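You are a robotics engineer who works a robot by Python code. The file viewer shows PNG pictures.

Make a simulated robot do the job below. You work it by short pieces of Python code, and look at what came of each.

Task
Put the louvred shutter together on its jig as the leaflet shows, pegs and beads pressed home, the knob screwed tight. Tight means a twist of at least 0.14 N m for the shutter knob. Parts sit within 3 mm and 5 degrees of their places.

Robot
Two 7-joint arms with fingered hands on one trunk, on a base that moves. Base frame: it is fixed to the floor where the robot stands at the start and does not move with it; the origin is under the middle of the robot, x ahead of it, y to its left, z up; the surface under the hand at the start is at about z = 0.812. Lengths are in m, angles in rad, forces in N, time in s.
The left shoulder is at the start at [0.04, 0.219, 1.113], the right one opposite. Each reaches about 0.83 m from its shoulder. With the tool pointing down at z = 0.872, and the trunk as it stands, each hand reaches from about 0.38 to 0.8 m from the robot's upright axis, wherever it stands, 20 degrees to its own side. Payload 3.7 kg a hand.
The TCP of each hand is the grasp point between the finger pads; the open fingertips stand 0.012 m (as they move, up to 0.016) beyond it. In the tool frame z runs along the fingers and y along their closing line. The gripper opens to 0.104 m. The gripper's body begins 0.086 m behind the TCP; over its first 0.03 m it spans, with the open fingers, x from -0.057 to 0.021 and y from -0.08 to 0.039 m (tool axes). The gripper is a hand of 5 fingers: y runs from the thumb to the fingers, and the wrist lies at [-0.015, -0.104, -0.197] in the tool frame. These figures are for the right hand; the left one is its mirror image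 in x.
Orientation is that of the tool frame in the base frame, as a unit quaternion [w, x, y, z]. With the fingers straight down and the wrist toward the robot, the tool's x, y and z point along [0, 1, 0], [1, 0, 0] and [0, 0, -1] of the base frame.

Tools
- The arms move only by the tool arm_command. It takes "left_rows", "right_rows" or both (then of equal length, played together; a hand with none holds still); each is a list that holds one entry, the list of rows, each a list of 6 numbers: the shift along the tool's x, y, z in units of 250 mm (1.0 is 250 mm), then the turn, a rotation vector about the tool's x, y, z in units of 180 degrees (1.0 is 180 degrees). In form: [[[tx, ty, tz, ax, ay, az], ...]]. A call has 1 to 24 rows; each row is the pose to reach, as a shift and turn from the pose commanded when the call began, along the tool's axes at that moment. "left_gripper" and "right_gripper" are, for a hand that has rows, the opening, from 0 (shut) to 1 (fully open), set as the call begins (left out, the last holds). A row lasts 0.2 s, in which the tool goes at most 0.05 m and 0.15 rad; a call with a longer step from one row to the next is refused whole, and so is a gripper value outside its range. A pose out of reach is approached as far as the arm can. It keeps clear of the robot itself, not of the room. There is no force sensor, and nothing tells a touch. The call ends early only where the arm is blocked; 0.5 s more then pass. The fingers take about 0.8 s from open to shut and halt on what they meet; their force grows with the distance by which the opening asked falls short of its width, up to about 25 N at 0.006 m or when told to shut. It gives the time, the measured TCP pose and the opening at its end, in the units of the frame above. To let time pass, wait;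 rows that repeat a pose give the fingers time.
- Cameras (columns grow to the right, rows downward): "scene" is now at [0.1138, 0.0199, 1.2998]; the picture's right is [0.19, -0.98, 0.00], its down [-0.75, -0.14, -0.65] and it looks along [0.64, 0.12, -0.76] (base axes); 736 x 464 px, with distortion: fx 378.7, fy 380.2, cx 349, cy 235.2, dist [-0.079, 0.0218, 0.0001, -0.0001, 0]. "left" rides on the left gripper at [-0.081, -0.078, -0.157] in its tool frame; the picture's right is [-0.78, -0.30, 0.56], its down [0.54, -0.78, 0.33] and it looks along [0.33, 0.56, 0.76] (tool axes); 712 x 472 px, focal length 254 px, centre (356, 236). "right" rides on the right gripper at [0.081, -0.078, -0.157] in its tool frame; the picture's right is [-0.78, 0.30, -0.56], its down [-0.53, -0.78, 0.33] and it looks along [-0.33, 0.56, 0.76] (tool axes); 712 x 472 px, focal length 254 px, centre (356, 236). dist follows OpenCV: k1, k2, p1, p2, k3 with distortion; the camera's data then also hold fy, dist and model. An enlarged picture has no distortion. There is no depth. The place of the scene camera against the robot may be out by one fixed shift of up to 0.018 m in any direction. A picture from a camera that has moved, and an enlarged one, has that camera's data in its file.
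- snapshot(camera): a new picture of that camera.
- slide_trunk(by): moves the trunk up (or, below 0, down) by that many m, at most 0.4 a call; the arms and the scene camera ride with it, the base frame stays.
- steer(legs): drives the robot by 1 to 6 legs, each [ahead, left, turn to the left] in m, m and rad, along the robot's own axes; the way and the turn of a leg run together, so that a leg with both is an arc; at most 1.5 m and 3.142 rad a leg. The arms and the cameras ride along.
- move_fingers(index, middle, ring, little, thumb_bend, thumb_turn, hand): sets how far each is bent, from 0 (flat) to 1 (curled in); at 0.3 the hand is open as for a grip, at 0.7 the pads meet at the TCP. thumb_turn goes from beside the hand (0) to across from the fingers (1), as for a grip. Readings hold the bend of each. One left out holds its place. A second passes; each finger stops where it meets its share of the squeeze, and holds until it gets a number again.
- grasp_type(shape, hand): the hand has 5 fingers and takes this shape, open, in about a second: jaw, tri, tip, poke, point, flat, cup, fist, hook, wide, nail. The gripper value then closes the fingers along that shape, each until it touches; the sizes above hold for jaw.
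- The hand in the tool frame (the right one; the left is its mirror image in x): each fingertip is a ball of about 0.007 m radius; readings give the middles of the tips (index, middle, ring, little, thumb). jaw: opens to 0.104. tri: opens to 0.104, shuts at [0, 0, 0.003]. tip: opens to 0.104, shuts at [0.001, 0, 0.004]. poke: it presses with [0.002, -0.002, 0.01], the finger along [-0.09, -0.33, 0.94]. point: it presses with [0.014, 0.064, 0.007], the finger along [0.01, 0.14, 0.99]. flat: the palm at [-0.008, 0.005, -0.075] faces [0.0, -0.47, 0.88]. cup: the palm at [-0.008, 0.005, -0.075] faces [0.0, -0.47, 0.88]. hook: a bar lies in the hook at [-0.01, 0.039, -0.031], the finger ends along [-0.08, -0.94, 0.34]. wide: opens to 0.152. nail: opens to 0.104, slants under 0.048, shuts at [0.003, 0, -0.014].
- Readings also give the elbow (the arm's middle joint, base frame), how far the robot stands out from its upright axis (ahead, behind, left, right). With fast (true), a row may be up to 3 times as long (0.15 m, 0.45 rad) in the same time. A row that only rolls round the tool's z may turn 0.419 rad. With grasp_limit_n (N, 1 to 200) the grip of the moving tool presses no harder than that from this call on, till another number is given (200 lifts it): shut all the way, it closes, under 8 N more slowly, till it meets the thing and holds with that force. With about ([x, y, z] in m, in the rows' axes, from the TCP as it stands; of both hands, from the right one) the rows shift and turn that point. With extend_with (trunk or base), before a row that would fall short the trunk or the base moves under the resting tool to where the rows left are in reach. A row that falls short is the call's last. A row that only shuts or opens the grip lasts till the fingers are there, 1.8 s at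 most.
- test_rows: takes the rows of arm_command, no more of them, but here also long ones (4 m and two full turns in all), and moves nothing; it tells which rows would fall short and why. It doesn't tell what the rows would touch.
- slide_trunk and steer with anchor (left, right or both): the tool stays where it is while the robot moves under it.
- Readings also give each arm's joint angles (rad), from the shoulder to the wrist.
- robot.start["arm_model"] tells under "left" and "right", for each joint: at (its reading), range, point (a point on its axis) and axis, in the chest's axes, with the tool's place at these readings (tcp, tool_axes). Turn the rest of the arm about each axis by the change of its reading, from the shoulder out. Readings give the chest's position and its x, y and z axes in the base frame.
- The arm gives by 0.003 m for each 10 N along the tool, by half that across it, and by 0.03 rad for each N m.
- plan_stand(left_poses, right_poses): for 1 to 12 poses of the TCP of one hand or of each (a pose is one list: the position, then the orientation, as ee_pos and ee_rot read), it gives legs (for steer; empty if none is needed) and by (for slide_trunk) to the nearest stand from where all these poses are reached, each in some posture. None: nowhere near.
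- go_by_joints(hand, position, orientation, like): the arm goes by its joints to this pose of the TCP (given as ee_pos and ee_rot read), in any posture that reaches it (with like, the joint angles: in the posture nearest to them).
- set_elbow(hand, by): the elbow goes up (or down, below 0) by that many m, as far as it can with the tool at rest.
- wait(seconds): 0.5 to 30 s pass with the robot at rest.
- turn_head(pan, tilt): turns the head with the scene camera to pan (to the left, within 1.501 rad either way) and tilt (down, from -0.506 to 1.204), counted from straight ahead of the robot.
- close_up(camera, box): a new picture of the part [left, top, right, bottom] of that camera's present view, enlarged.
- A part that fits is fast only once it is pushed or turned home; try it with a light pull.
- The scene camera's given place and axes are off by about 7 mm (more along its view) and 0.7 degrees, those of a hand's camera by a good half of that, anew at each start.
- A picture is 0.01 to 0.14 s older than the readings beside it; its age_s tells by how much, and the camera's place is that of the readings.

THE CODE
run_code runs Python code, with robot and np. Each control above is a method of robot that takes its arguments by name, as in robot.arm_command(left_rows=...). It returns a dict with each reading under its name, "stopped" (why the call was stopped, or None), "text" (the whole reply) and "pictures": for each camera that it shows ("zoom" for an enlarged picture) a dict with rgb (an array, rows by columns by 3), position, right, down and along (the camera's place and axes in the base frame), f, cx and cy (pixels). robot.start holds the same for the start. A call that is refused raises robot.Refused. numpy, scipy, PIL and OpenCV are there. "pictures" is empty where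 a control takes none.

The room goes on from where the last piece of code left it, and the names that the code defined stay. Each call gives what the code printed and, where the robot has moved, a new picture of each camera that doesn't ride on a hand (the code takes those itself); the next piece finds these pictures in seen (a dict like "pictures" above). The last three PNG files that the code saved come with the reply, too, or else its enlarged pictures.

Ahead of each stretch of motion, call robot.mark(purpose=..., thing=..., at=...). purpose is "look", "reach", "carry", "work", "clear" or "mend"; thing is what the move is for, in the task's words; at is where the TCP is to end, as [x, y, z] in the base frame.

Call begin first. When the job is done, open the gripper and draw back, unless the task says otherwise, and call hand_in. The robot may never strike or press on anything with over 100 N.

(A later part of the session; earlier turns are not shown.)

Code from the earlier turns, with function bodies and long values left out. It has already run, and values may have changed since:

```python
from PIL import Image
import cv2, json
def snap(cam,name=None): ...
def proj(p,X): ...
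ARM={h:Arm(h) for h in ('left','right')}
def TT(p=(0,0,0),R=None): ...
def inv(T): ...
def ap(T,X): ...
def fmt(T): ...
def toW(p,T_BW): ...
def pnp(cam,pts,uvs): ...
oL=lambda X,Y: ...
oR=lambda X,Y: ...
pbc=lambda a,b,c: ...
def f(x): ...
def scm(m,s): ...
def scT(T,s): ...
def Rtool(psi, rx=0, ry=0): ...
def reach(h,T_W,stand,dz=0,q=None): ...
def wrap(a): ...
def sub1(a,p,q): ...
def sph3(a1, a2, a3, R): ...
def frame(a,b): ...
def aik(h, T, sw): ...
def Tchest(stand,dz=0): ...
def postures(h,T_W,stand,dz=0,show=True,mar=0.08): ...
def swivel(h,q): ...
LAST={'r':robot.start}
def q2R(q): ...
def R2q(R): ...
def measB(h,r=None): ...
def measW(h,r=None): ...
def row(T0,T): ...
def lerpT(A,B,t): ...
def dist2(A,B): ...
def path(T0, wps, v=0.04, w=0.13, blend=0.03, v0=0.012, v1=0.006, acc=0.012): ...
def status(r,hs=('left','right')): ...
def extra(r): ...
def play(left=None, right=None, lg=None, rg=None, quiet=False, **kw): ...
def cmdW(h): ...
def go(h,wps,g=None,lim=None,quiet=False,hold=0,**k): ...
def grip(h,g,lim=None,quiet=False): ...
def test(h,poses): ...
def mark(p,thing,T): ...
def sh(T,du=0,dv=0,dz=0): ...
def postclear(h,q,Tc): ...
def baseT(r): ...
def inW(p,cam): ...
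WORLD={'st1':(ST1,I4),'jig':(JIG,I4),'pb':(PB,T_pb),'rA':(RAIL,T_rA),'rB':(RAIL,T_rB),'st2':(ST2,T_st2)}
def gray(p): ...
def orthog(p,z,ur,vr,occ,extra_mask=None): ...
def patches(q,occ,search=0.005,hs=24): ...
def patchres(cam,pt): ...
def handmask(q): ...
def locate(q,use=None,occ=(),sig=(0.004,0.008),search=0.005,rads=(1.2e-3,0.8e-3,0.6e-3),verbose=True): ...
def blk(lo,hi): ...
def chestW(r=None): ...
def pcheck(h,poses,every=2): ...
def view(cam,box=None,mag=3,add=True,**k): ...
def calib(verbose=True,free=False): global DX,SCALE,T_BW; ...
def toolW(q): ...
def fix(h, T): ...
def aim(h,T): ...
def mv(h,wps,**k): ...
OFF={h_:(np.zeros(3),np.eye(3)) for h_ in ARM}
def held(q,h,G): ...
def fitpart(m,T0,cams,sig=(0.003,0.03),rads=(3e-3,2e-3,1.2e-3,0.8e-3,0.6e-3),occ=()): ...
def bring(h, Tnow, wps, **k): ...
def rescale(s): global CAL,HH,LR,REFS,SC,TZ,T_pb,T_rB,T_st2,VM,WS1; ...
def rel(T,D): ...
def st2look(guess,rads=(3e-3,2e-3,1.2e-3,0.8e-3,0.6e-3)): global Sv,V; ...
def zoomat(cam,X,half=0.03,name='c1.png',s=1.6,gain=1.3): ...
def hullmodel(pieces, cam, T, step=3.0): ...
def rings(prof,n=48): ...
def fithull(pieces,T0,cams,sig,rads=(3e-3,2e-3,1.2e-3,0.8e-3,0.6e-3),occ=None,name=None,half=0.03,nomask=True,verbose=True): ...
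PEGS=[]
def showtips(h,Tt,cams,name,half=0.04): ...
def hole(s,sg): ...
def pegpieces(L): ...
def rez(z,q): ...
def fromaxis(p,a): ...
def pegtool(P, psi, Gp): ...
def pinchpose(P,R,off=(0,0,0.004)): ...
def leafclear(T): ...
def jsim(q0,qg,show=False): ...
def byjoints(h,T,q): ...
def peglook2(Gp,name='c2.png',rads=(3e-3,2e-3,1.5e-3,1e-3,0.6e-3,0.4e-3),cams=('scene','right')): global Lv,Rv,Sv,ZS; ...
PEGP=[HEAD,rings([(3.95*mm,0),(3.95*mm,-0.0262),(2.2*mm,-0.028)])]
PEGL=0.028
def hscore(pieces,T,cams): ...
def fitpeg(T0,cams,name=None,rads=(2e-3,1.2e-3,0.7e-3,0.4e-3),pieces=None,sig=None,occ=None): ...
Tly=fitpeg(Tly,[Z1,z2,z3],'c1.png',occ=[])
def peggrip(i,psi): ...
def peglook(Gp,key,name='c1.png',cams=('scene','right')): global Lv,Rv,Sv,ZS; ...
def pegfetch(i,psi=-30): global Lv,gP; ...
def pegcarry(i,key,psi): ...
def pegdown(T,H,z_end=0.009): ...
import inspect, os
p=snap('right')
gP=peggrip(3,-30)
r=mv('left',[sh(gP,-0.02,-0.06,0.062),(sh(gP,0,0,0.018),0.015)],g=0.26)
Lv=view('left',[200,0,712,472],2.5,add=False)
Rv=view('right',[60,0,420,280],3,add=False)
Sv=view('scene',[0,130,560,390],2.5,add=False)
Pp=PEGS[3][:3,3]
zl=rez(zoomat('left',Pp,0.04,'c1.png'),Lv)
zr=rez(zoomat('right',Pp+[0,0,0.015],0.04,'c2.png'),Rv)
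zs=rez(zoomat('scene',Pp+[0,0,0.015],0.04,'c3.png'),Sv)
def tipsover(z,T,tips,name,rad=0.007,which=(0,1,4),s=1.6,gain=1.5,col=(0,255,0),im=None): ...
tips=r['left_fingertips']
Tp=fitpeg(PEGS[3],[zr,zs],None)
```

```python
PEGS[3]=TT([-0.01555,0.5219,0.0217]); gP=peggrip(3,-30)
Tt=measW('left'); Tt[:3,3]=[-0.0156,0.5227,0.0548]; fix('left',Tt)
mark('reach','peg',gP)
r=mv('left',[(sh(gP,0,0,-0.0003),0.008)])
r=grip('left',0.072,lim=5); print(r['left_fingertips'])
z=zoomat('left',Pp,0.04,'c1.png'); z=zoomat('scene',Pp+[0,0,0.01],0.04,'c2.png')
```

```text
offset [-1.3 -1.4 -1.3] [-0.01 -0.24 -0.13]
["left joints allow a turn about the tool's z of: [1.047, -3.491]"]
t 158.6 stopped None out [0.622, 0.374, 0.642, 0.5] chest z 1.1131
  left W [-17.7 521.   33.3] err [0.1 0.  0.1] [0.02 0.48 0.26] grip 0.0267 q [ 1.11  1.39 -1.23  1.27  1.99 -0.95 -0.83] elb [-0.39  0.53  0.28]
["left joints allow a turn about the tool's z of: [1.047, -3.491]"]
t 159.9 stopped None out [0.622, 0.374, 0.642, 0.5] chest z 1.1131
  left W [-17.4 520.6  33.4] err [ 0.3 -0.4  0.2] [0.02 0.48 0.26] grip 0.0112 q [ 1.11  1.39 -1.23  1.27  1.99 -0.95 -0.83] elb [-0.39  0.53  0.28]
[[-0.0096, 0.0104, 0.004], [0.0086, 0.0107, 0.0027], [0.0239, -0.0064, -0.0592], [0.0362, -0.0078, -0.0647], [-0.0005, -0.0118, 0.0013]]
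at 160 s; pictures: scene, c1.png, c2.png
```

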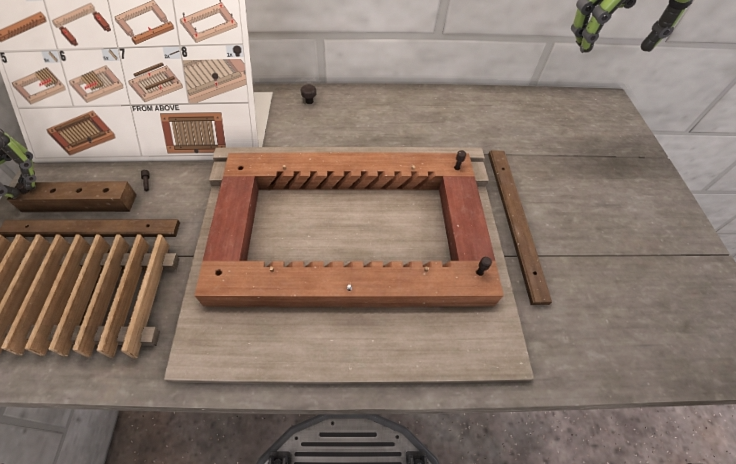

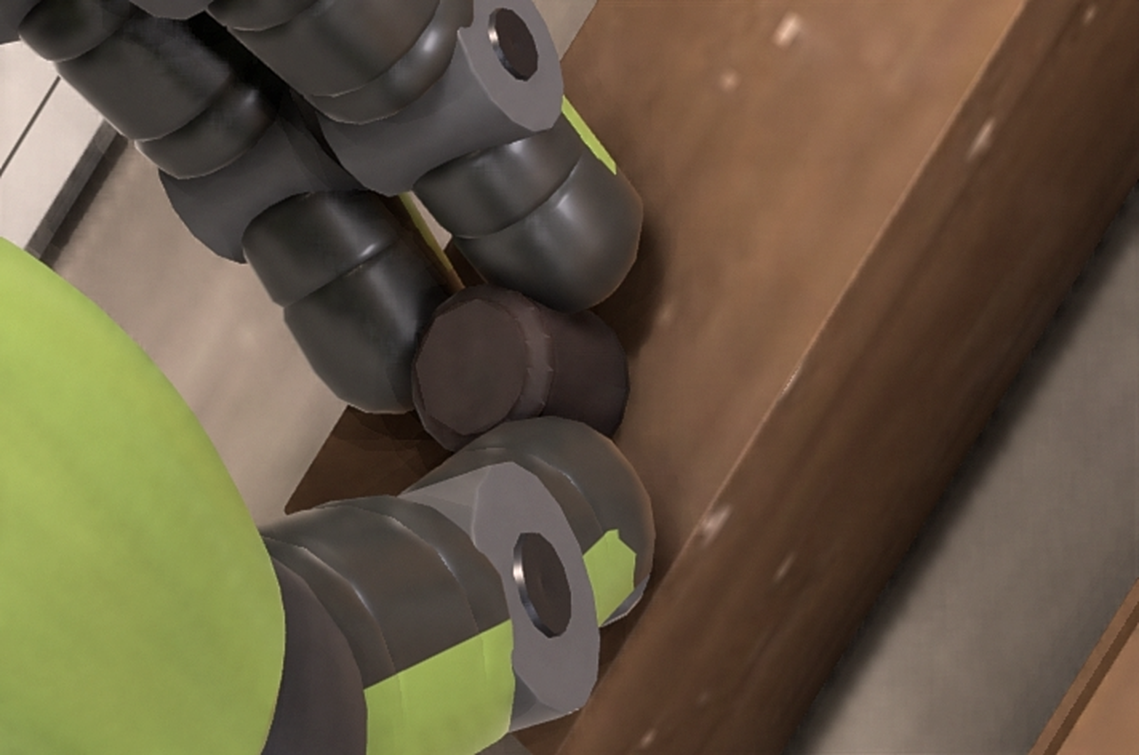

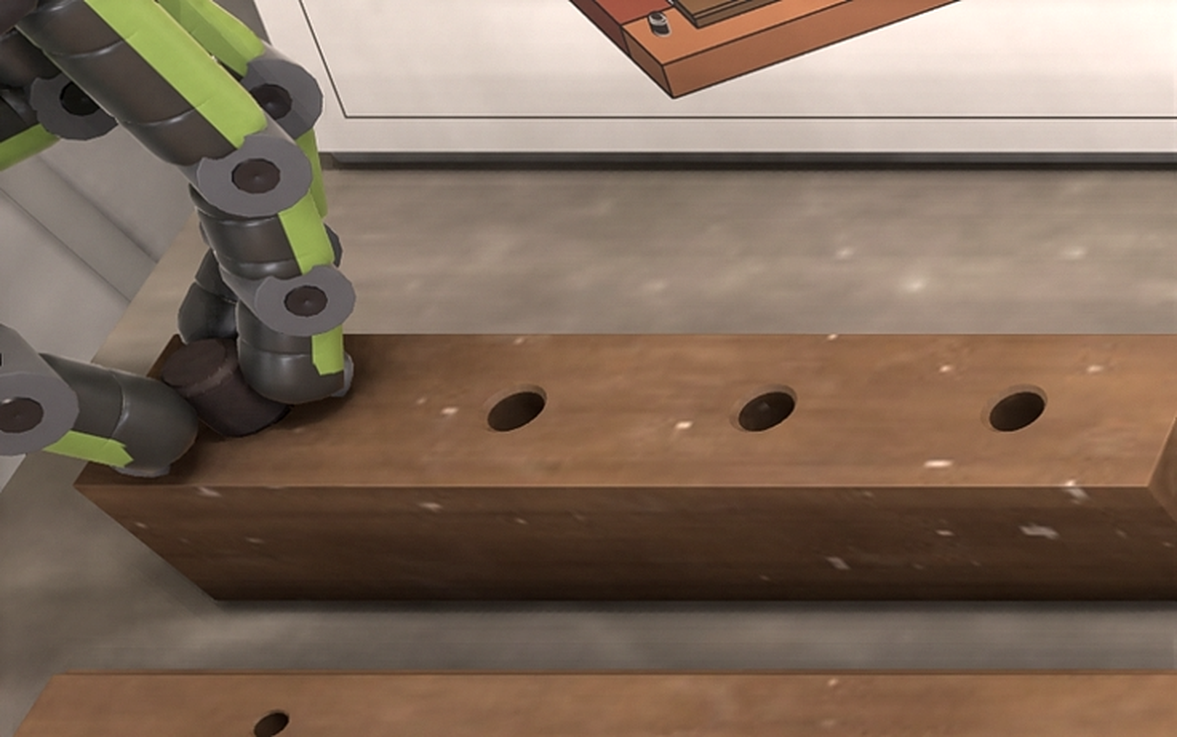

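```python
Gp=inv(gP)@PEGS[3]; key=(2,1); H=hole(*key); hv=pegtool(H+[0,0,PEGL+0.007],-65,Gp)
mark('carry','peg',H+[0,0,0.028])
r=mv('left',[(sh(gP,0,0,0.018),0.010)],v1=0.012)
if r['left_grip_width']>0.0088:
    r=mv('left',[(sh(gP,0,0,0.036),0.012),(sh(gP,0,-0.01,0.072),0.025),sh(hv,0,0.02,0.026),(hv,0.012)]); print(r['left_fingertips'])
    Tp,G=peglook(Gp,key)
else: z=zoomat('left',Pp,0.04,'c1.png')
```

```text
["left joints allow a turn about the tool's z of: [1.047, -3.491]"]
t 160.8 stopped None out [0.622, 0.374, 0.641, 0.5] chest z 1.1131
  left W [-18.6 520.4  51.2] err [-0.9 -0.6 -0.3] [0.02 0.48 0.33] grip 0.0096 q [ 1.14  1.4  -1.21  1.29  1.97 -0.99 -0.8 ] elb [-0.39  0.53  0.28]
["left joints allow a turn about the tool's z of: [3.491, -0.349]"]
t 164.7 stopped None out [0.622, 0.373, 0.587, 0.501] chest z 1.113
  left W [-169.6  170.6   79.7] err [-0.3 -0.5 -0.6] [-0.21  0.26 -0.03] grip 0.0087 q [ 1.19  1.3  -1.25  2.38  1.52 -0.96 -0.08] elb [-0.36  0.52  0.27]
[[-0.0082, 0.0102, 0.0038], [0.0092, 0.0104, 0.0024], [0.0252, -0.0058, -0.0641], [0.0371, -0.0067, -0.0692], [-0.0002, -0.0114, 0.002]]
  left patches 195 (0.32) edges 1029/1127 (0.37 px) shiftW [-1.06 -1.86  0.2 ] [ 0.03 -0.06  0.02] vs patch only [ 0. -0.  0. -0. -0.  0.] sd [0.05 0.06 0.04 0.14 0.14 0.09]
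 fit 116/158(0.47) 93/105(0.31) 65/66(0.66) sd [0.05 0.04 0.09 1.95 2.4  0.1 ]
tip off [-0.3  -2.76  6.77] axis deg [-1.5  2.9] shoulder [-1.04 -1.33 34.72] in hand [ 1.6718  0.7949 11.7355] [-0.0032 -0.0519 -0.9986]
at 165 s; pictures: scene, c1.png
```

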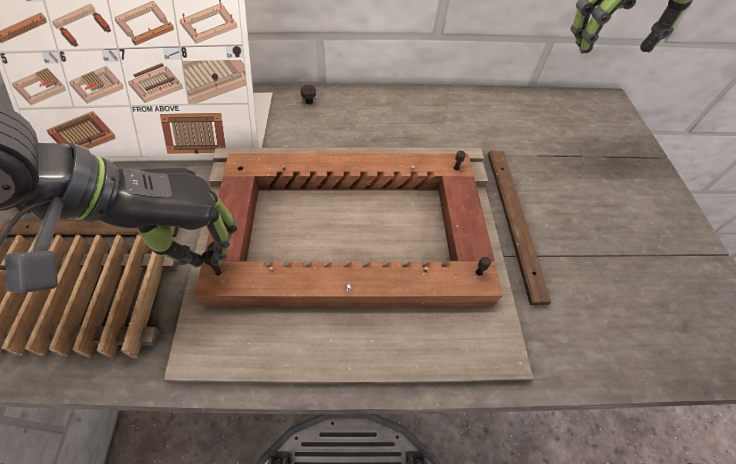

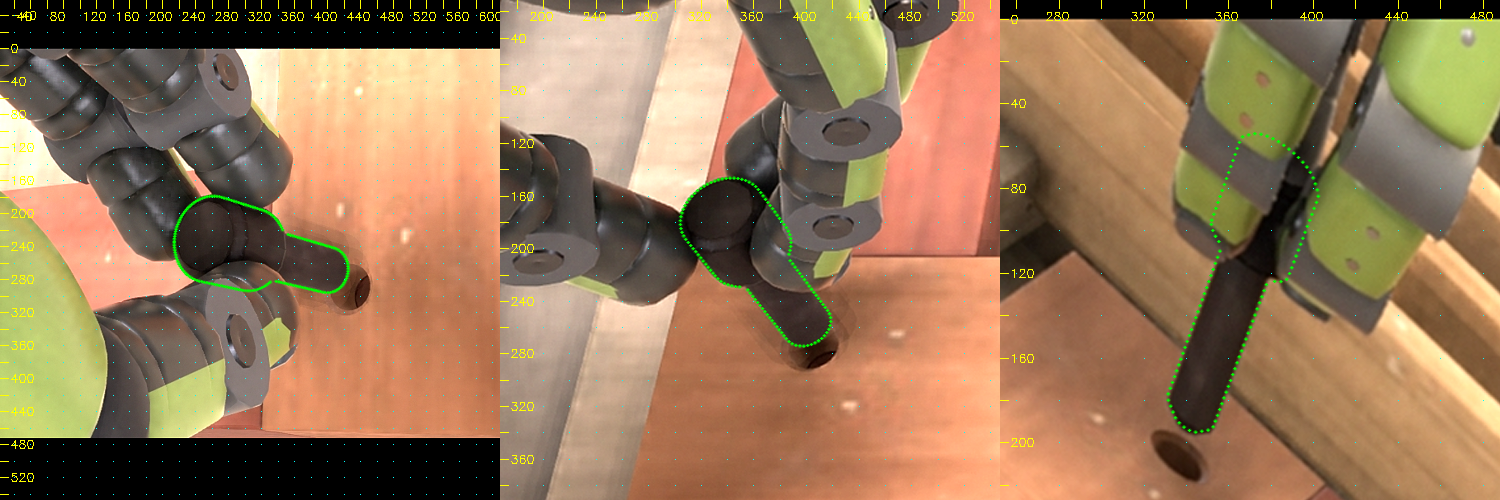

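```python
def pegdown2(T,H,z_end=0.011,h='left'):
    C=cmdW(h); Rr=inv(fromaxis([0,0,0],T[:3,2]))[:3,:3]
    Gc=inv(T)@C
    return play(**{h:[TT(H+[0,0,z_],Rr@T[:3,:3])@Gc for z_ in [PEGL+0.0035,PEGL+0.001,PEGL-0.002,PEGL-0.007,0.016,z_end]]})
mark('work','peg',H+[0,0,0.023])
r=pegdown2(Tp,H); print(r['left_fingertips'])
Tp,G=peglook(G,key)
```

```text
["left joints allow a turn about the tool's z of: [3.491, -0.349]"]
t 166.4 stopped None out [0.622, 0.373, 0.581, 0.501] chest z 1.113
  left W [-166.4  172.8   56. ] err [ 1.5  0.9 -0.6] [-0.17  0.07 -0.03] grip 0.0067 q [ 1.16  1.25 -1.28  2.36  1.44 -0.99 -0.06] elb [-0.35  0.52  0.26]
[[-0.0076, 0.006, 0.0036], [0.0096, 0.0082, 0.0026], [0.0254, -0.0054, -0.0642], [0.0371, -0.0067, -0.0692], [-0.0013, -0.0086, 0.0017]]
  left patches 155 (0.32) edges 866/939 (0.40 px) shiftW [-3.4   0.48  0.35] [ 0.02 -0.04 -0.02] vs patch only [ 0.  -0.   0.  -0.  -0.1  0. ] sd [0.07 0.06 0.04 0.17 0.22 0.11]
 fit 52/88(0.93) 42/62(0.67) 19/27(0.49) sd [0.09 0.07 0.18 6.59 9.57 0.1 ]
tip off [ -2.13   3.11 -11.82] axis deg [ 6.1 -2.2] shoulder [ 0.86  2.03 15.99] in hand [ 1.8723 -0.0293  6.8515] [ 0.0799  0.0283 -0.9964]
at 166 s; pictures: scene, c1.png
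```

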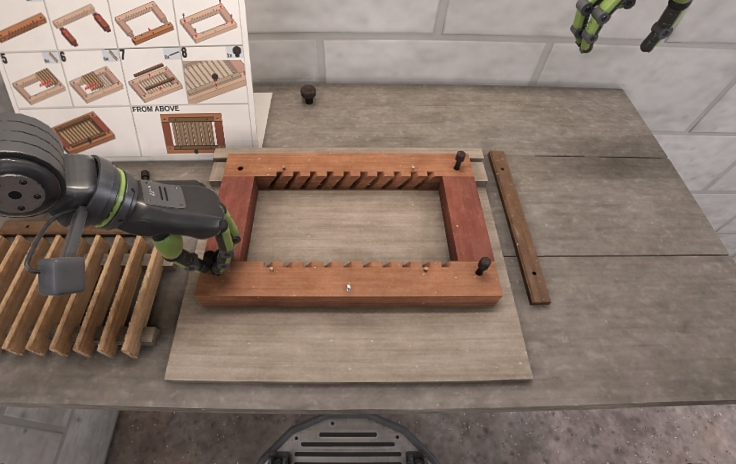

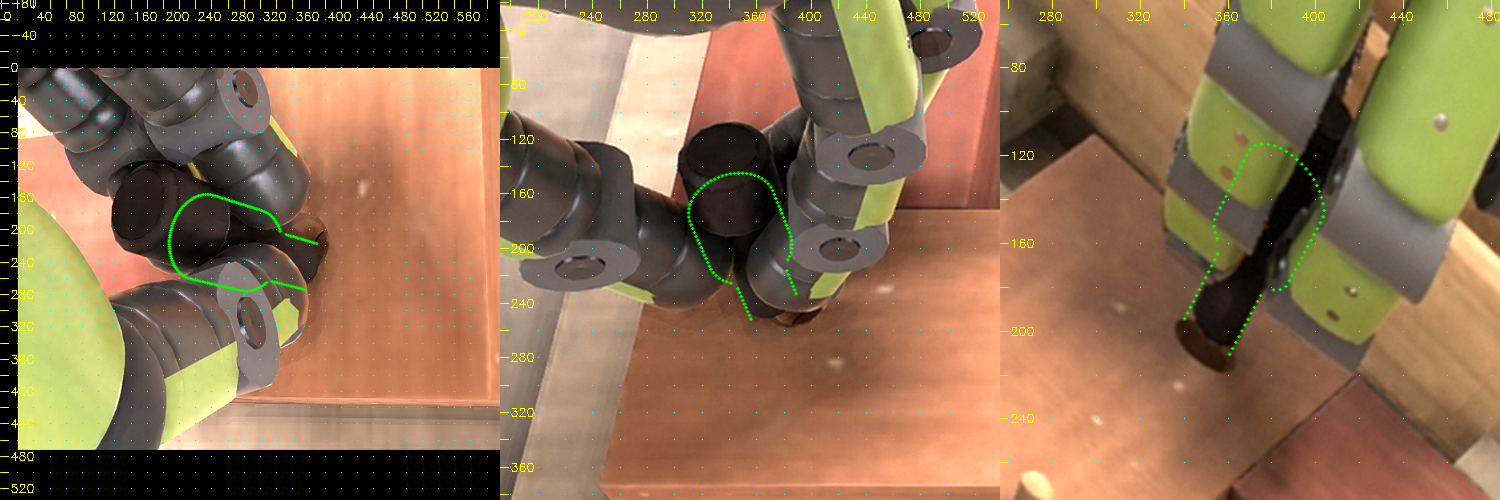

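```python
Lv=view('left',[240,40,712,472],2.2,add=False); Sv=view('scene',[150,130,560,390],2.5,add=False); Rv=view('right',[60,0,420,280],3,add=False)
c_=H+[0,0,0.015]
ZS=[rez(zoomat('left',c_,0.035,'c1.png',gain=1.9),Lv),rez(zoomat('scene',c_,0.035,'c2.png',gain=1.9),Sv),rez(zoomat('right',c_,0.035,'c3.png',gain=1.9),Rv)]
best=None
for ax in [(0,0),(0.1,0),(0.1,-0.1),(0,-0.1)]:
    T0=fromaxis(H+[0,0.002,0],np.array([ax[0],ax[1],1])/np.linalg.norm([ax[0],ax[1],1]))@TT([0,0,PEGL])
    T=fitpeg(T0,ZS,None,rads=(3e-3,2e-3,1.2e-3,0.7e-3)); s=hscore(PEGP,T,ZS)
    print(s,'tip off',((ap(T,[0,0,-PEGL])-H)*1000).round(2),'axis deg',np.degrees(T[:2,2]).round(1),'shoulder',((T[:3,3]-H)*1000).round(2))
    if best is None or s>best[0]: best=(s,T)
print(fmt(toolW(Lv)), fmt(cmdW('left')))
```

```text
left patches 155 (0.30) edges 871/939 (0.41 px) shiftW [-3.4   0.49  0.34] [ 0.02 -0.05 -0.02] vs patch only [ 0.  -0.   0.  -0.  -0.1  0. ] sd [0.07 0.06 0.04 0.17 0.22 0.11]
  scene patches 233 (0.25) edges 1473/1573 (0.27 px) shiftW [0.17 0.06 0.23] [ 0.    0.01 -0.  ] vs patch only [ 0.   0.  -0.   0.  -0.1  0. ] sd [0.13 0.11 0.06 0.19 0.22 0.1 ]
  right patches 242 (0.39) edges 1834/1980 (0.30 px) shiftW [-1.39  1.16 -0.04] [-0.01 -0.04 -0.03] vs patch only [ 0.  -0.   0.  -0.1 -0.  -0. ] sd [0.09 0.07 0.06 0.12 0.14 0.1 ]
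 fit 125/173(0.54) 37/60(1.01) 34/38(0.41) sd [0.08 0.04 0.13 2.97 4.93 0.1 ]
259.626373928697 tip off [-0.03  2.58  3.59] axis deg [ 1.5 -4.2] shoulder [ 0.69  0.54 31.51]
 fit 114/190(0.86) 90/104(0.47) 31/42(0.44) sd [0.07 0.03 0.09 2.24 2.99 0.1 ]
349.7675091324065 tip off [-0.83  2.72  1.17] axis deg [ 6.3 -4.9] shoulder [ 2.24  0.3  28.9 ]
 fit 118/189(0.88) 81/100(0.38) 31/42(0.53) sd [0.07 0.03 0.08 2.39 2.9  0.1 ]
359.0934557566326 tip off [-0.84  2.8   1.08] axis deg [ 6.5 -5.6] shoulder [ 2.36  0.08 28.77]
 fit 123/191(0.88) 80/104(0.36) 32/41(0.39) sd [0.07 0.03 0.08 2.37 2.9  0.1 ]
360.7381973506133 tip off [-0.84  2.81  1.1 ] axis deg [ 6.5 -5.6] shoulder [ 2.35  0.08 28.78]
mm [-168.14  172.56   56.33] deg [-173.    -38.01    1.05] mm [-167.87  171.86   56.63] deg [-172.84  -38.11    1.07]
at 166 s; pictures: c1.png, c2.png, c3.png
```

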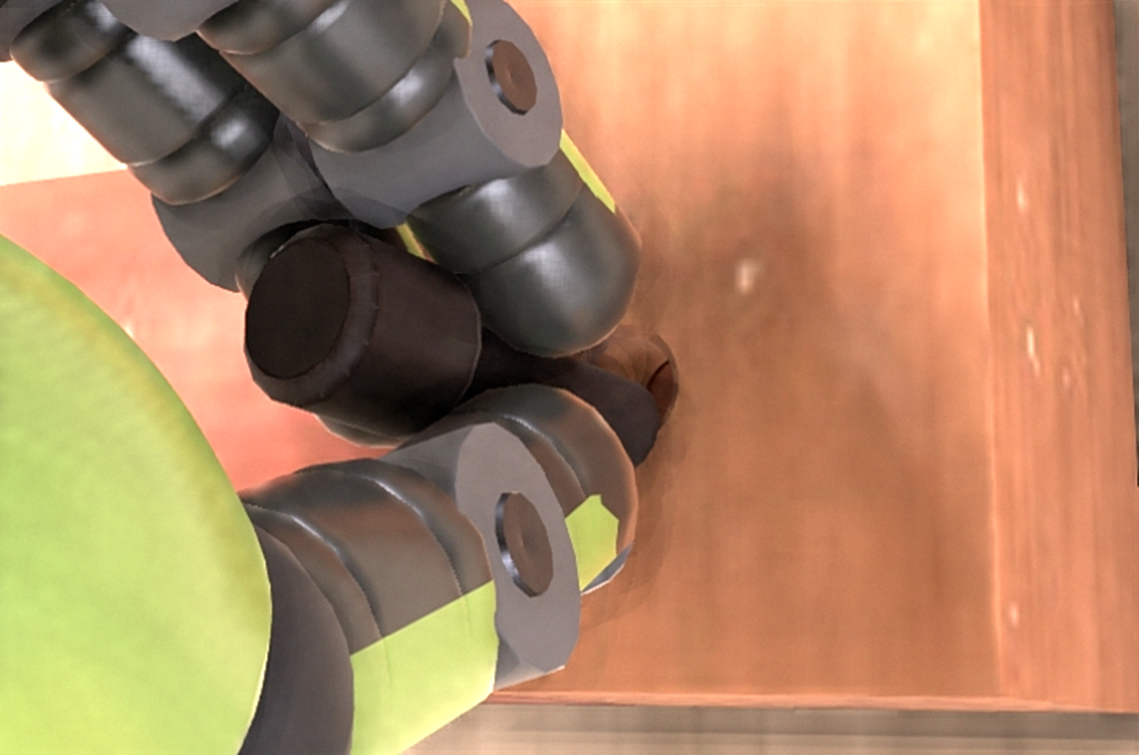

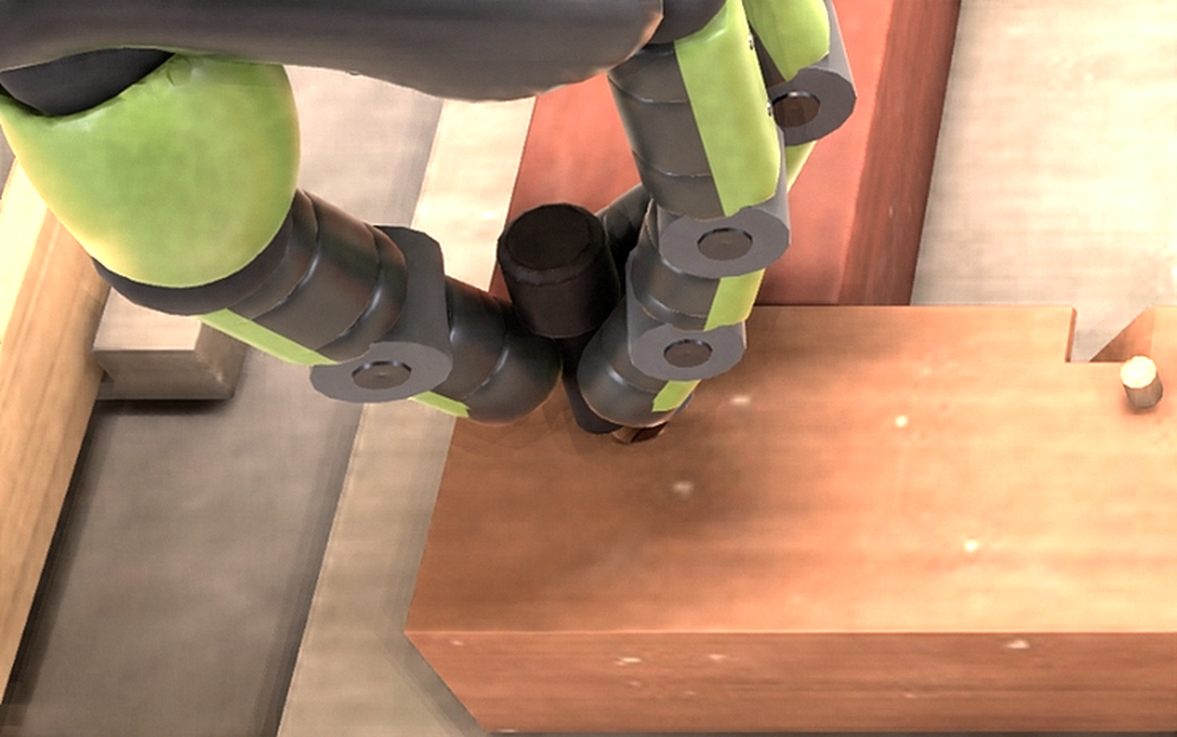

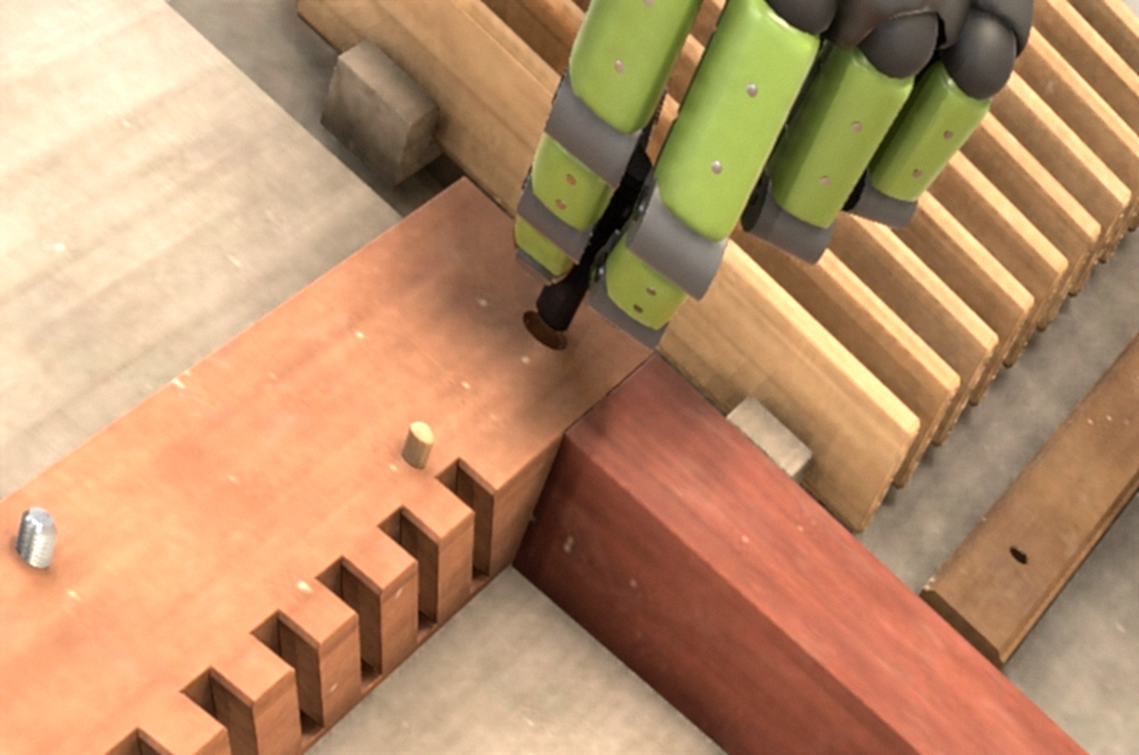

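```python
mark('mend','peg',H+[0,0,0.026])
C=cmdW('left')
r=play(left=[sh(C,0,0,0.0025),sh(C,0,-0.001,0.004),sh(C,0,-0.0022,0.004)]); print(r['left_fingertips'])
def pegfind(H,z0=PEGL,cam='left',hand='left',axs=((0,0),(0.1,-0.1),(-0.1,0.1)),dzs=(0,0.003),name='o.png'):
    global Lv,Sv,Rv,ZS
    Lv=view('left',[240,40,712,472],2.2,add=False,verbose=False); Sv=view('scene',[150,130,560,390],2.5,add=False,verbose=False); Rv=view('right',[60,0,420,280],3,add=False,verbose=False)
    c_=H+[0,0,z0-0.01]
    ZS=[rez(zoomat('left',c_,0.035,'c1.png',gain=1.9),Lv),rez(zoomat('scene',c_,0.035,None),Sv),rez(zoomat('right',c_,0.035,'c3.png',gain=1.9),Rv)]
    best=None
    for ax in axs:
        for dz in dzs:
            T0=fromaxis(H+[0,0,z0+dz],np.array([ax[0],ax[1],1])/np.linalg.norm([ax[0],ax[1],1]))
            T=fitpeg(T0,ZS,None,rads=(3e-3,2e-3,1.2e-3,0.7e-3)); s=hscore(PEGP,T,ZS)
            if best is None or s>best[0]: best=(s,T)
    T=fitpeg(best[1],ZS,name,rads=(0.7e-3,))
    print('tip off',((ap(T,[0,0,-PEGL])-H)*1000).round(2),'axis deg',np.degrees(T[:2,2]).round(1),'shoulder',((T[:3,3]-H)*1000).round(2)); return T
Tp=pegfind(H); print(fmt(toolW(Lv)), fmt(cmdW('left')))
```

```text
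["left joints allow a turn about the tool's z of: [3.491, -0.349]"]
t 167.5 stopped None out [0.622, 0.373, 0.58, 0.501] chest z 1.113
  left W [-166.6  171.    61.3] err [1.3 1.4 0.7] [-0.17  0.07 -0.03] grip 0.0049 q [ 1.17  1.24 -1.27  2.36  1.45 -1.01 -0.05] elb [-0.35  0.51  0.26]
[[-0.0078, 0.0096, 0.0034], [0.0096, 0.0105, 0.0043], [0.0245, -0.0071, -0.0576], [0.0361, -0.0083, -0.0644], [-0.0004, -0.0121, 0.003]]
 fit 131/188(0.72) 85/99(0.55) 46/57(0.33) sd [0.06 0.03 0.09 2.08 2.93 0.1 ]
 fit 150/189(0.51) 83/102(0.43) 52/57(0.29) sd [0.06 0.03 0.08 1.86 2.68 0.1 ]
 fit 116/172(0.79) 58/86(0.66) 17/31(1.07) sd [0.1  0.04 0.1  2.7  3.53 0.1 ]
 fit 108/176(0.91) 44/80(1.15) 14/33(1.41) sd [0.09 0.04 0.1  2.79 3.69 0.1 ]
 fit 73/117(0.80) 46/81(0.93) 48/57(0.45) sd [0.08 0.05 0.12 2.76 3.6  0.1 ]
 fit 132/184(0.51) 83/108(0.55) 40/56(0.82) sd [0.06 0.03 0.1  1.97 3.22 0.1 ]
 fit 149/188(0.50) 84/101(0.40) 53/57(0.31) sd [0.06 0.03 0.08 1.86 2.69 0.1 ]
tip off [ 0.38 -2.16  2.15] axis deg [2.3 0.4] shoulder [ 1.52 -1.96 30.13]
mm [-168.39  170.35   61.4 ] deg [-172.97  -38.01    1.04] mm [-167.87  169.66   60.63] deg [-172.84  -38.11    1.07]
at 167 s; pictures: scene, c1.png, c3.png, o.png
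```

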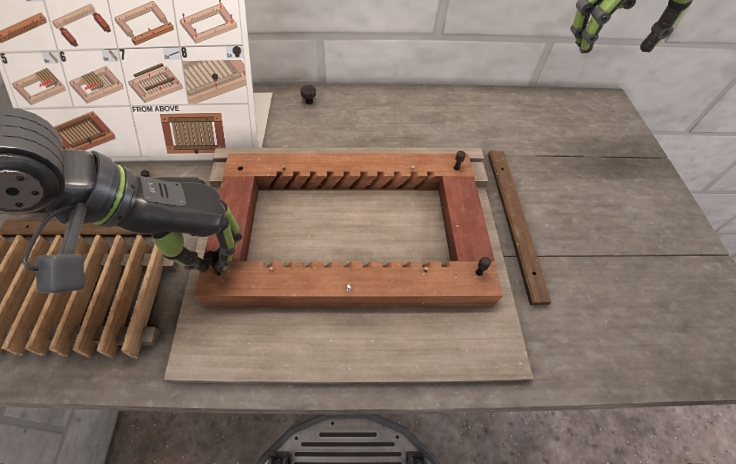

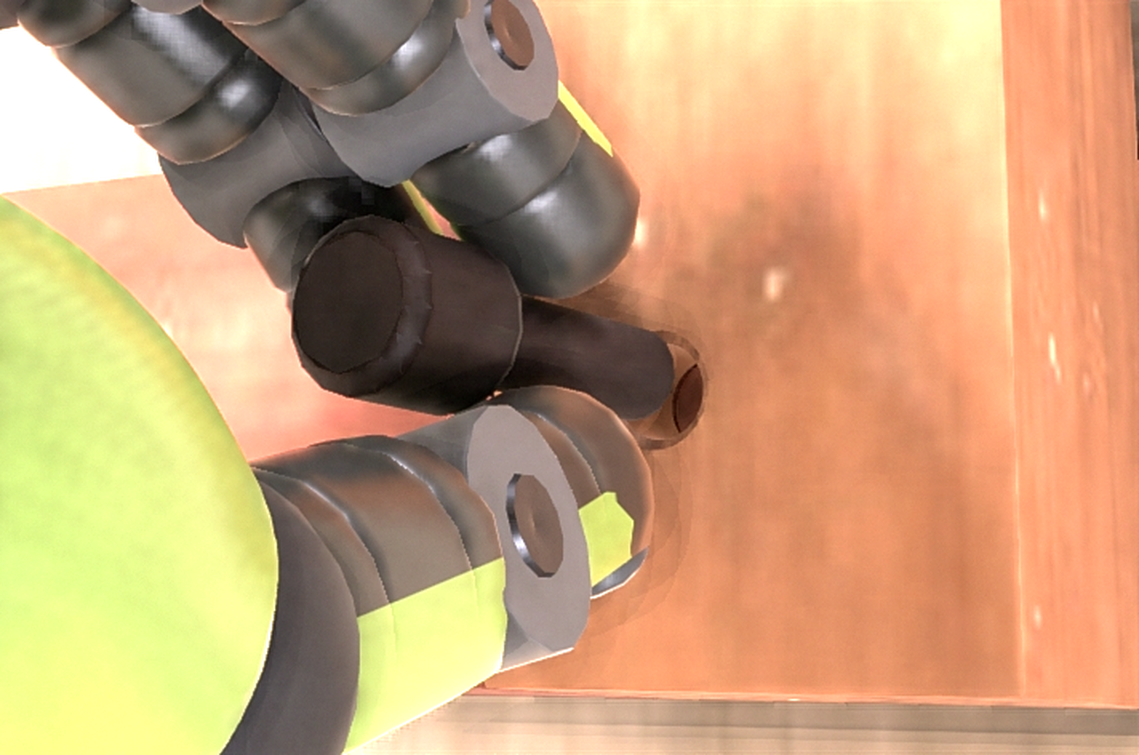

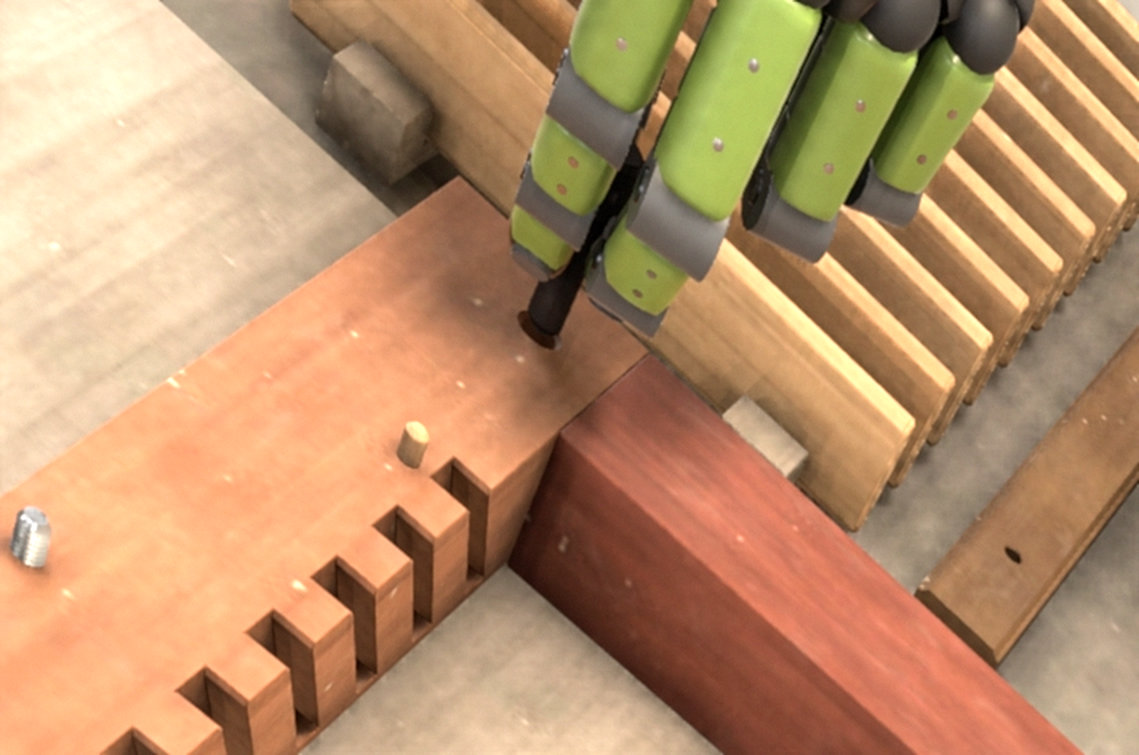

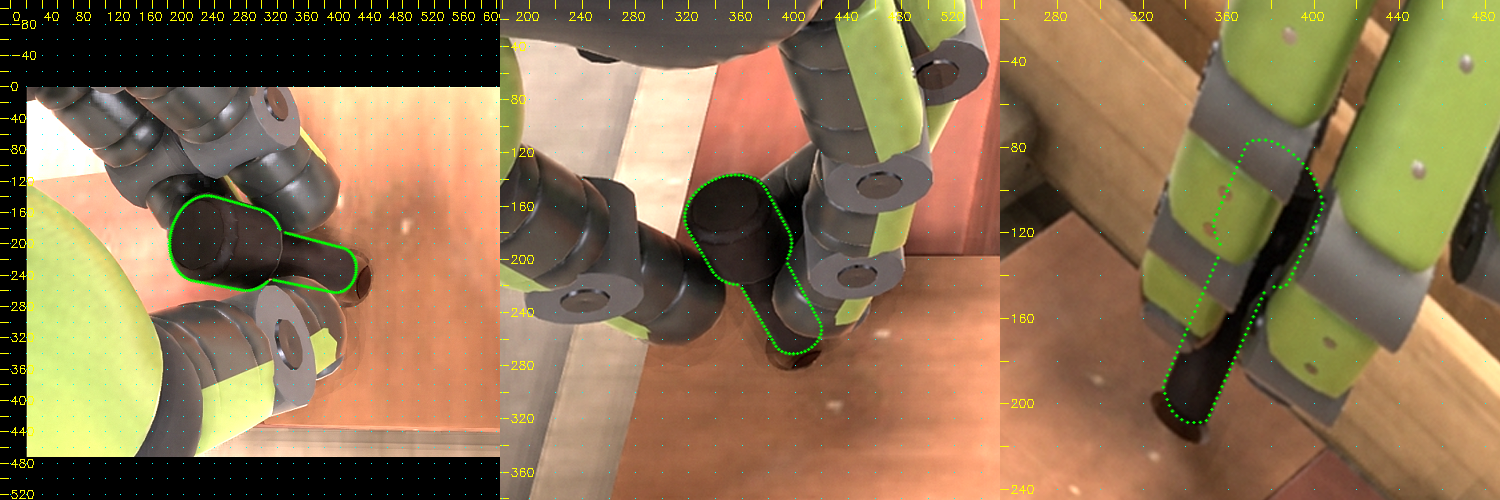

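```python
mark('work','peg',H+[0,0,0.014])
C=sh(cmdW('left'),-0.0005,0.0020,0)
r=play(left=[C,sh(C,0,0,-0.002),sh(C,0,0,-0.005),sh(C,0,0,-0.009),sh(C,0,0,-0.0125)]); print(r['left_fingertips'])
Tp=pegfind(H,0.018,axs=((0,0),),dzs=(0,0.003,0.008)); print(fmt(toolW(Lv)), fmt(cmdW('left')))
```

```text
["left joints allow a turn about the tool's z of: [3.491, -0.349]"]
t 168.9 stopped None out [0.622, 0.373, 0.58, 0.501] chest z 1.113
  left W [-169.1  170.6   48.2] err [-0.7 -1.1  0.1] [-0.17  0.07 -0.03] grip 0.0054 q [ 1.13  1.25 -1.29  2.36  1.41 -0.98 -0.05] elb [-0.35  0.52  0.26]
[[-0.0078, 0.0096, 0.0034], [0.0096, 0.0105, 0.0043], [0.0252, -0.0073, -0.0559], [0.0362, -0.0083, -0.0632], [-0.0004, -0.0121, 0.003]]
 fit 92/135(0.52) 60/76(0.52) 29/31(0.32) sd [0.06 0.03 0.12 3.09 6.04 0.1 ]
 fit 89/133(0.53) 60/76(0.52) 29/31(0.30) sd [0.06 0.03 0.12 3.12 6.04 0.1 ]
 fit 77/137(0.92) 48/71(0.49) 21/28(0.85) sd [0.09 0.04 0.14 2.77 4.35 0.1 ]
 fit 93/134(0.53) 55/75(0.46) 26/30(0.46) sd [0.06 0.03 0.11 3.07 6.15 0.1 ]
tip off [-0.06 -0.89 -7.63] axis deg [-0.7 -0.4] shoulder [-0.41 -1.09 20.37]
mm [-169.55  171.12   48.02] deg [-172.96  -38.01    1.07] mm [-168.37  171.66   48.13] deg [-172.84  -38.11    1.07]
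at 169 s; pictures: scene, c1.png, c3.png, o.png
```

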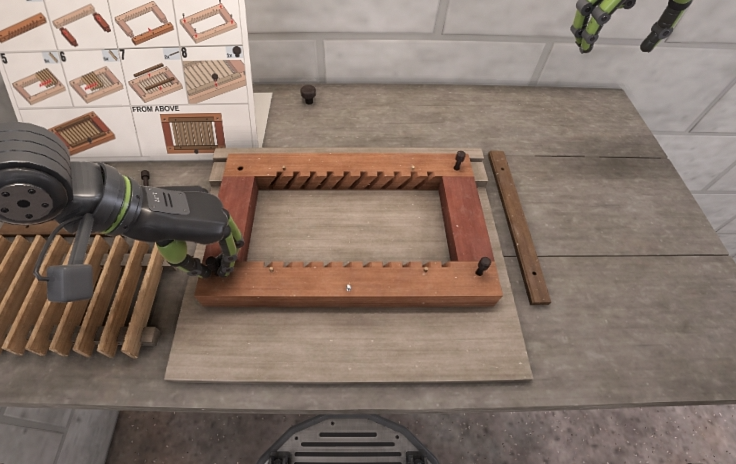

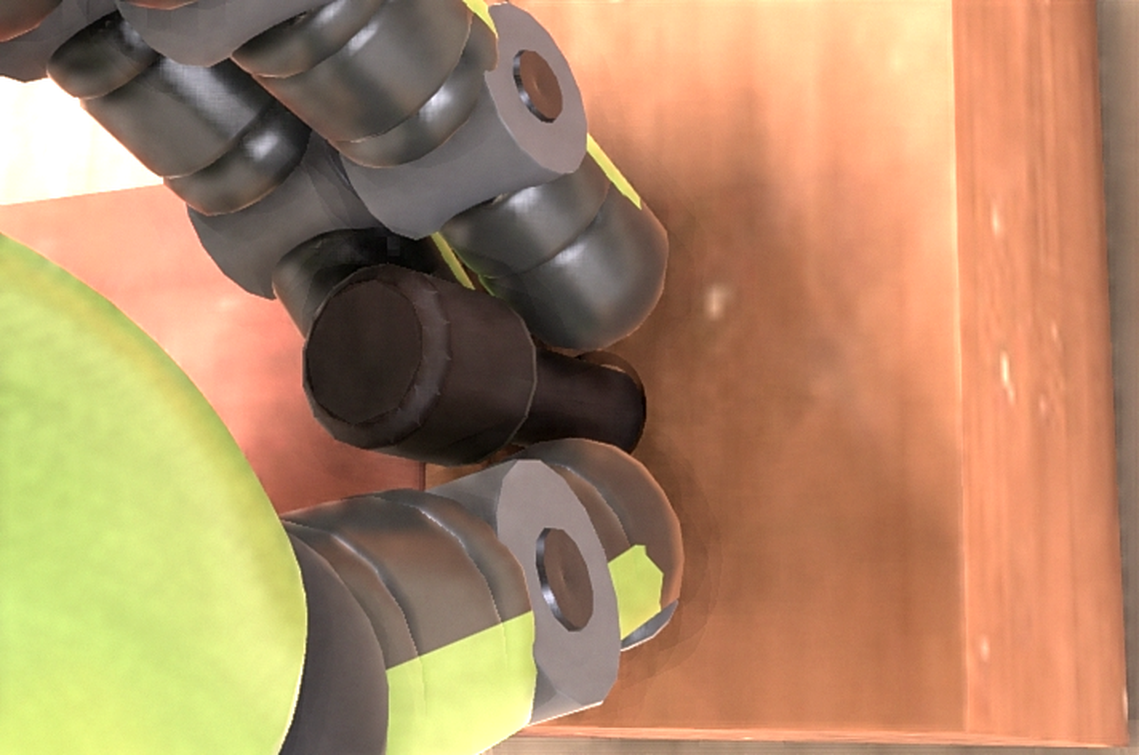

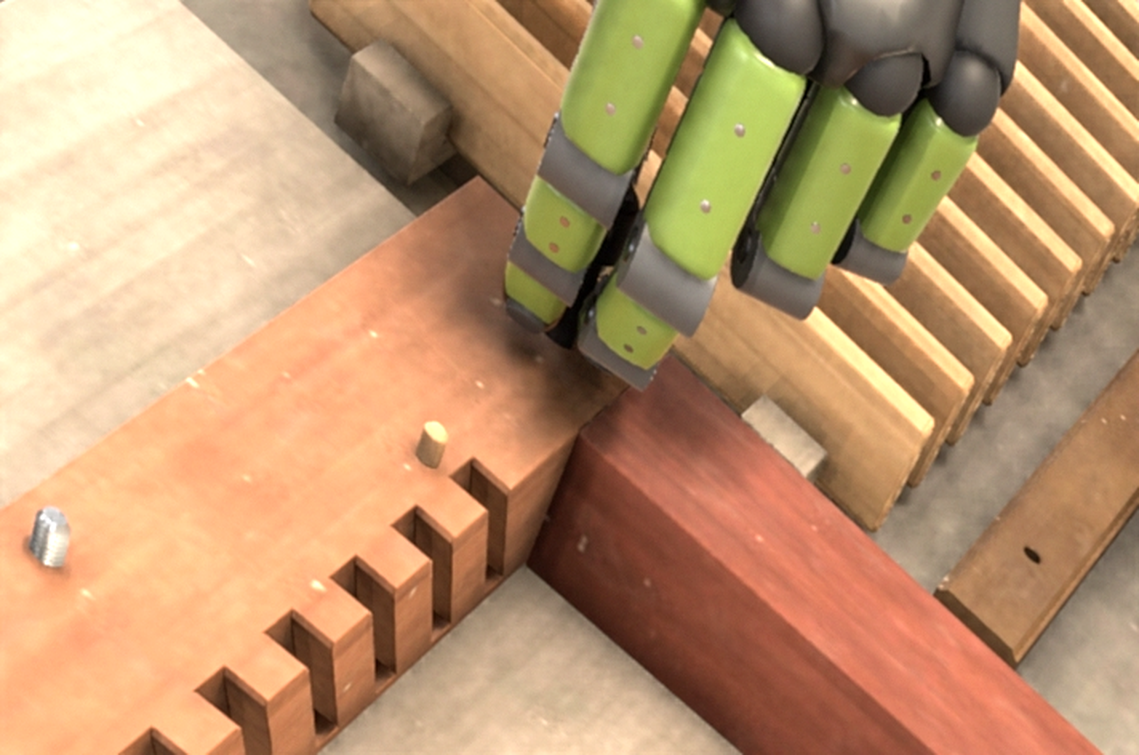

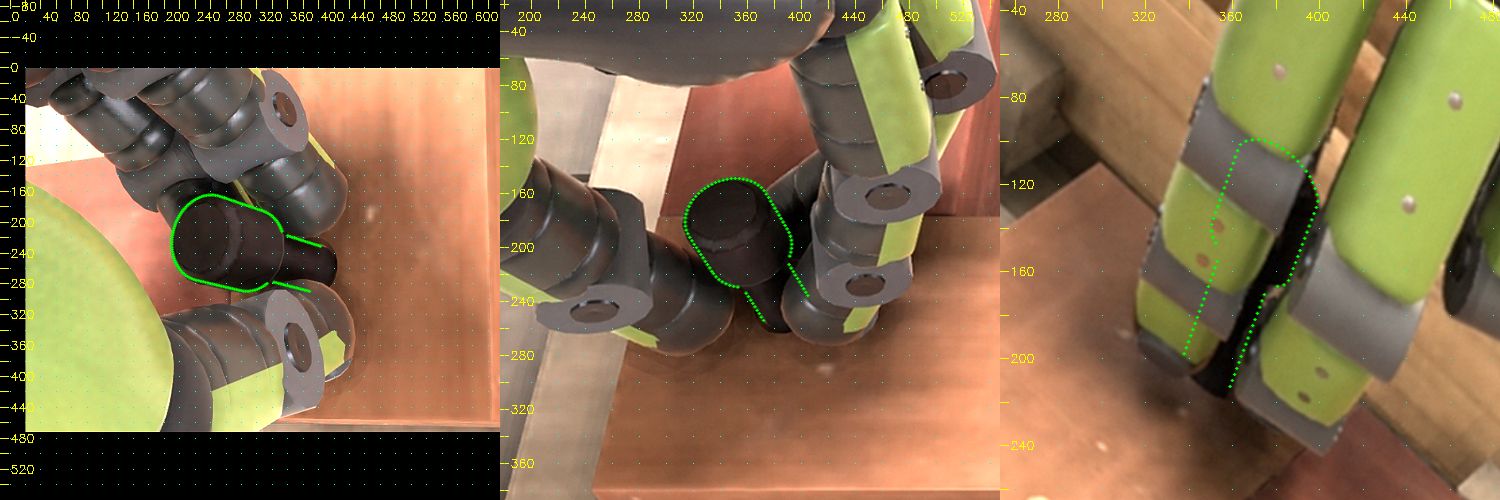

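```python
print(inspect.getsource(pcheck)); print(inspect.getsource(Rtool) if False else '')
print(fmt(Tly), Tly[:3,2])
qL=np.array(LAST['r']['left_joint angles']); qR=np.array(LAST['r']['right_joint angles']); print(qL,qR, LAST['r']['right_elbow'])
print(ARM['left'].lim.T, ARM['right'].lim.T)
print(ARM['left'].tab[0].max())
STN=(-0.50,0.0,0.0); print(fmt(chestW()))
for psi in (30,60,90): print(psi); o=postures('right',TT(hole(1,1)+[0,0,0.03],Rtool(psi)),STN)
for psi in (-72,-80): print(psi); o=postures('left',TT([0.027,0.345,0.0],Rtool(psi)),STN)
```

```text
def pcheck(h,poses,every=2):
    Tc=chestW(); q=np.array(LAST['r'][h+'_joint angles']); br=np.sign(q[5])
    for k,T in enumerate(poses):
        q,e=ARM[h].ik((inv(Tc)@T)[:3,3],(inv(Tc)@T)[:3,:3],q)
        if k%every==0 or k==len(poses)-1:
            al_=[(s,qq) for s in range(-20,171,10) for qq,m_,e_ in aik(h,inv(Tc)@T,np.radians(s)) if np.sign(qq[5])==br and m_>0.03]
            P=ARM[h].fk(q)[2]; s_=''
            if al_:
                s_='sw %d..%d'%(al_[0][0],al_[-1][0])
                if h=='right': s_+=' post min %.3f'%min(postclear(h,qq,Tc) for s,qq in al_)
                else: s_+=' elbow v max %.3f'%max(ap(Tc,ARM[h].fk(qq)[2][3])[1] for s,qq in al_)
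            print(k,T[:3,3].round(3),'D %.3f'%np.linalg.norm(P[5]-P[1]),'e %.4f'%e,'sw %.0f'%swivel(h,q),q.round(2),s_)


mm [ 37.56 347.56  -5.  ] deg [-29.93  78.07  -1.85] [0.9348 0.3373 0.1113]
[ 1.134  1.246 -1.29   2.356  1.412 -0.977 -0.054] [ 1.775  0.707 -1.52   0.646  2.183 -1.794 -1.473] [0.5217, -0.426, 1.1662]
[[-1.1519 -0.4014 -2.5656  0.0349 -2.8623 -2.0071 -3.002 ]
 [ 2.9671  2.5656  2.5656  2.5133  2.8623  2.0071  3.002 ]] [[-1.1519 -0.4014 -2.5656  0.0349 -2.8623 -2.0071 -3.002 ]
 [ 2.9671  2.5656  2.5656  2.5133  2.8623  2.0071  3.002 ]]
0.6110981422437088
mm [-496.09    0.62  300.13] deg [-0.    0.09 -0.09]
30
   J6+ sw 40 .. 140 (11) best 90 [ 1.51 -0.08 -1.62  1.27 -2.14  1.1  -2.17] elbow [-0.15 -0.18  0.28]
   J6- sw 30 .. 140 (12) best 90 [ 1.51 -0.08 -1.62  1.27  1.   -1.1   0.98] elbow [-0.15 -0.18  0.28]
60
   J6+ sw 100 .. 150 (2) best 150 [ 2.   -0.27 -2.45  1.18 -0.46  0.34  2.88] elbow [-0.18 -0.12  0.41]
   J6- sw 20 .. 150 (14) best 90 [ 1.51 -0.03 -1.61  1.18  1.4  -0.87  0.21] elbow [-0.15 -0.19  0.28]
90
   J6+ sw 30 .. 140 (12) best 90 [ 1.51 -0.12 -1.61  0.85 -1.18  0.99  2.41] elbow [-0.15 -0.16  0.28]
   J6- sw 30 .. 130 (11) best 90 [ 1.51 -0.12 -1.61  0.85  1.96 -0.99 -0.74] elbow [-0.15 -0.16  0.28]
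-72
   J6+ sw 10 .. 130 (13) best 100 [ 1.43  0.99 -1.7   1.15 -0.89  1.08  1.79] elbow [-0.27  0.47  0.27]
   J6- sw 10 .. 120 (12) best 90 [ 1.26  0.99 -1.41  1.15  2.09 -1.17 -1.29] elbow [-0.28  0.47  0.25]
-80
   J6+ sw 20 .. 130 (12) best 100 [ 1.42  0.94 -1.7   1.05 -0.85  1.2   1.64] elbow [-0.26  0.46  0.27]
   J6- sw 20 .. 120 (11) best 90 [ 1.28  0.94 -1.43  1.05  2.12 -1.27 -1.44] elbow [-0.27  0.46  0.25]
at 169 s; pictures: none, as the robot has not moved
```

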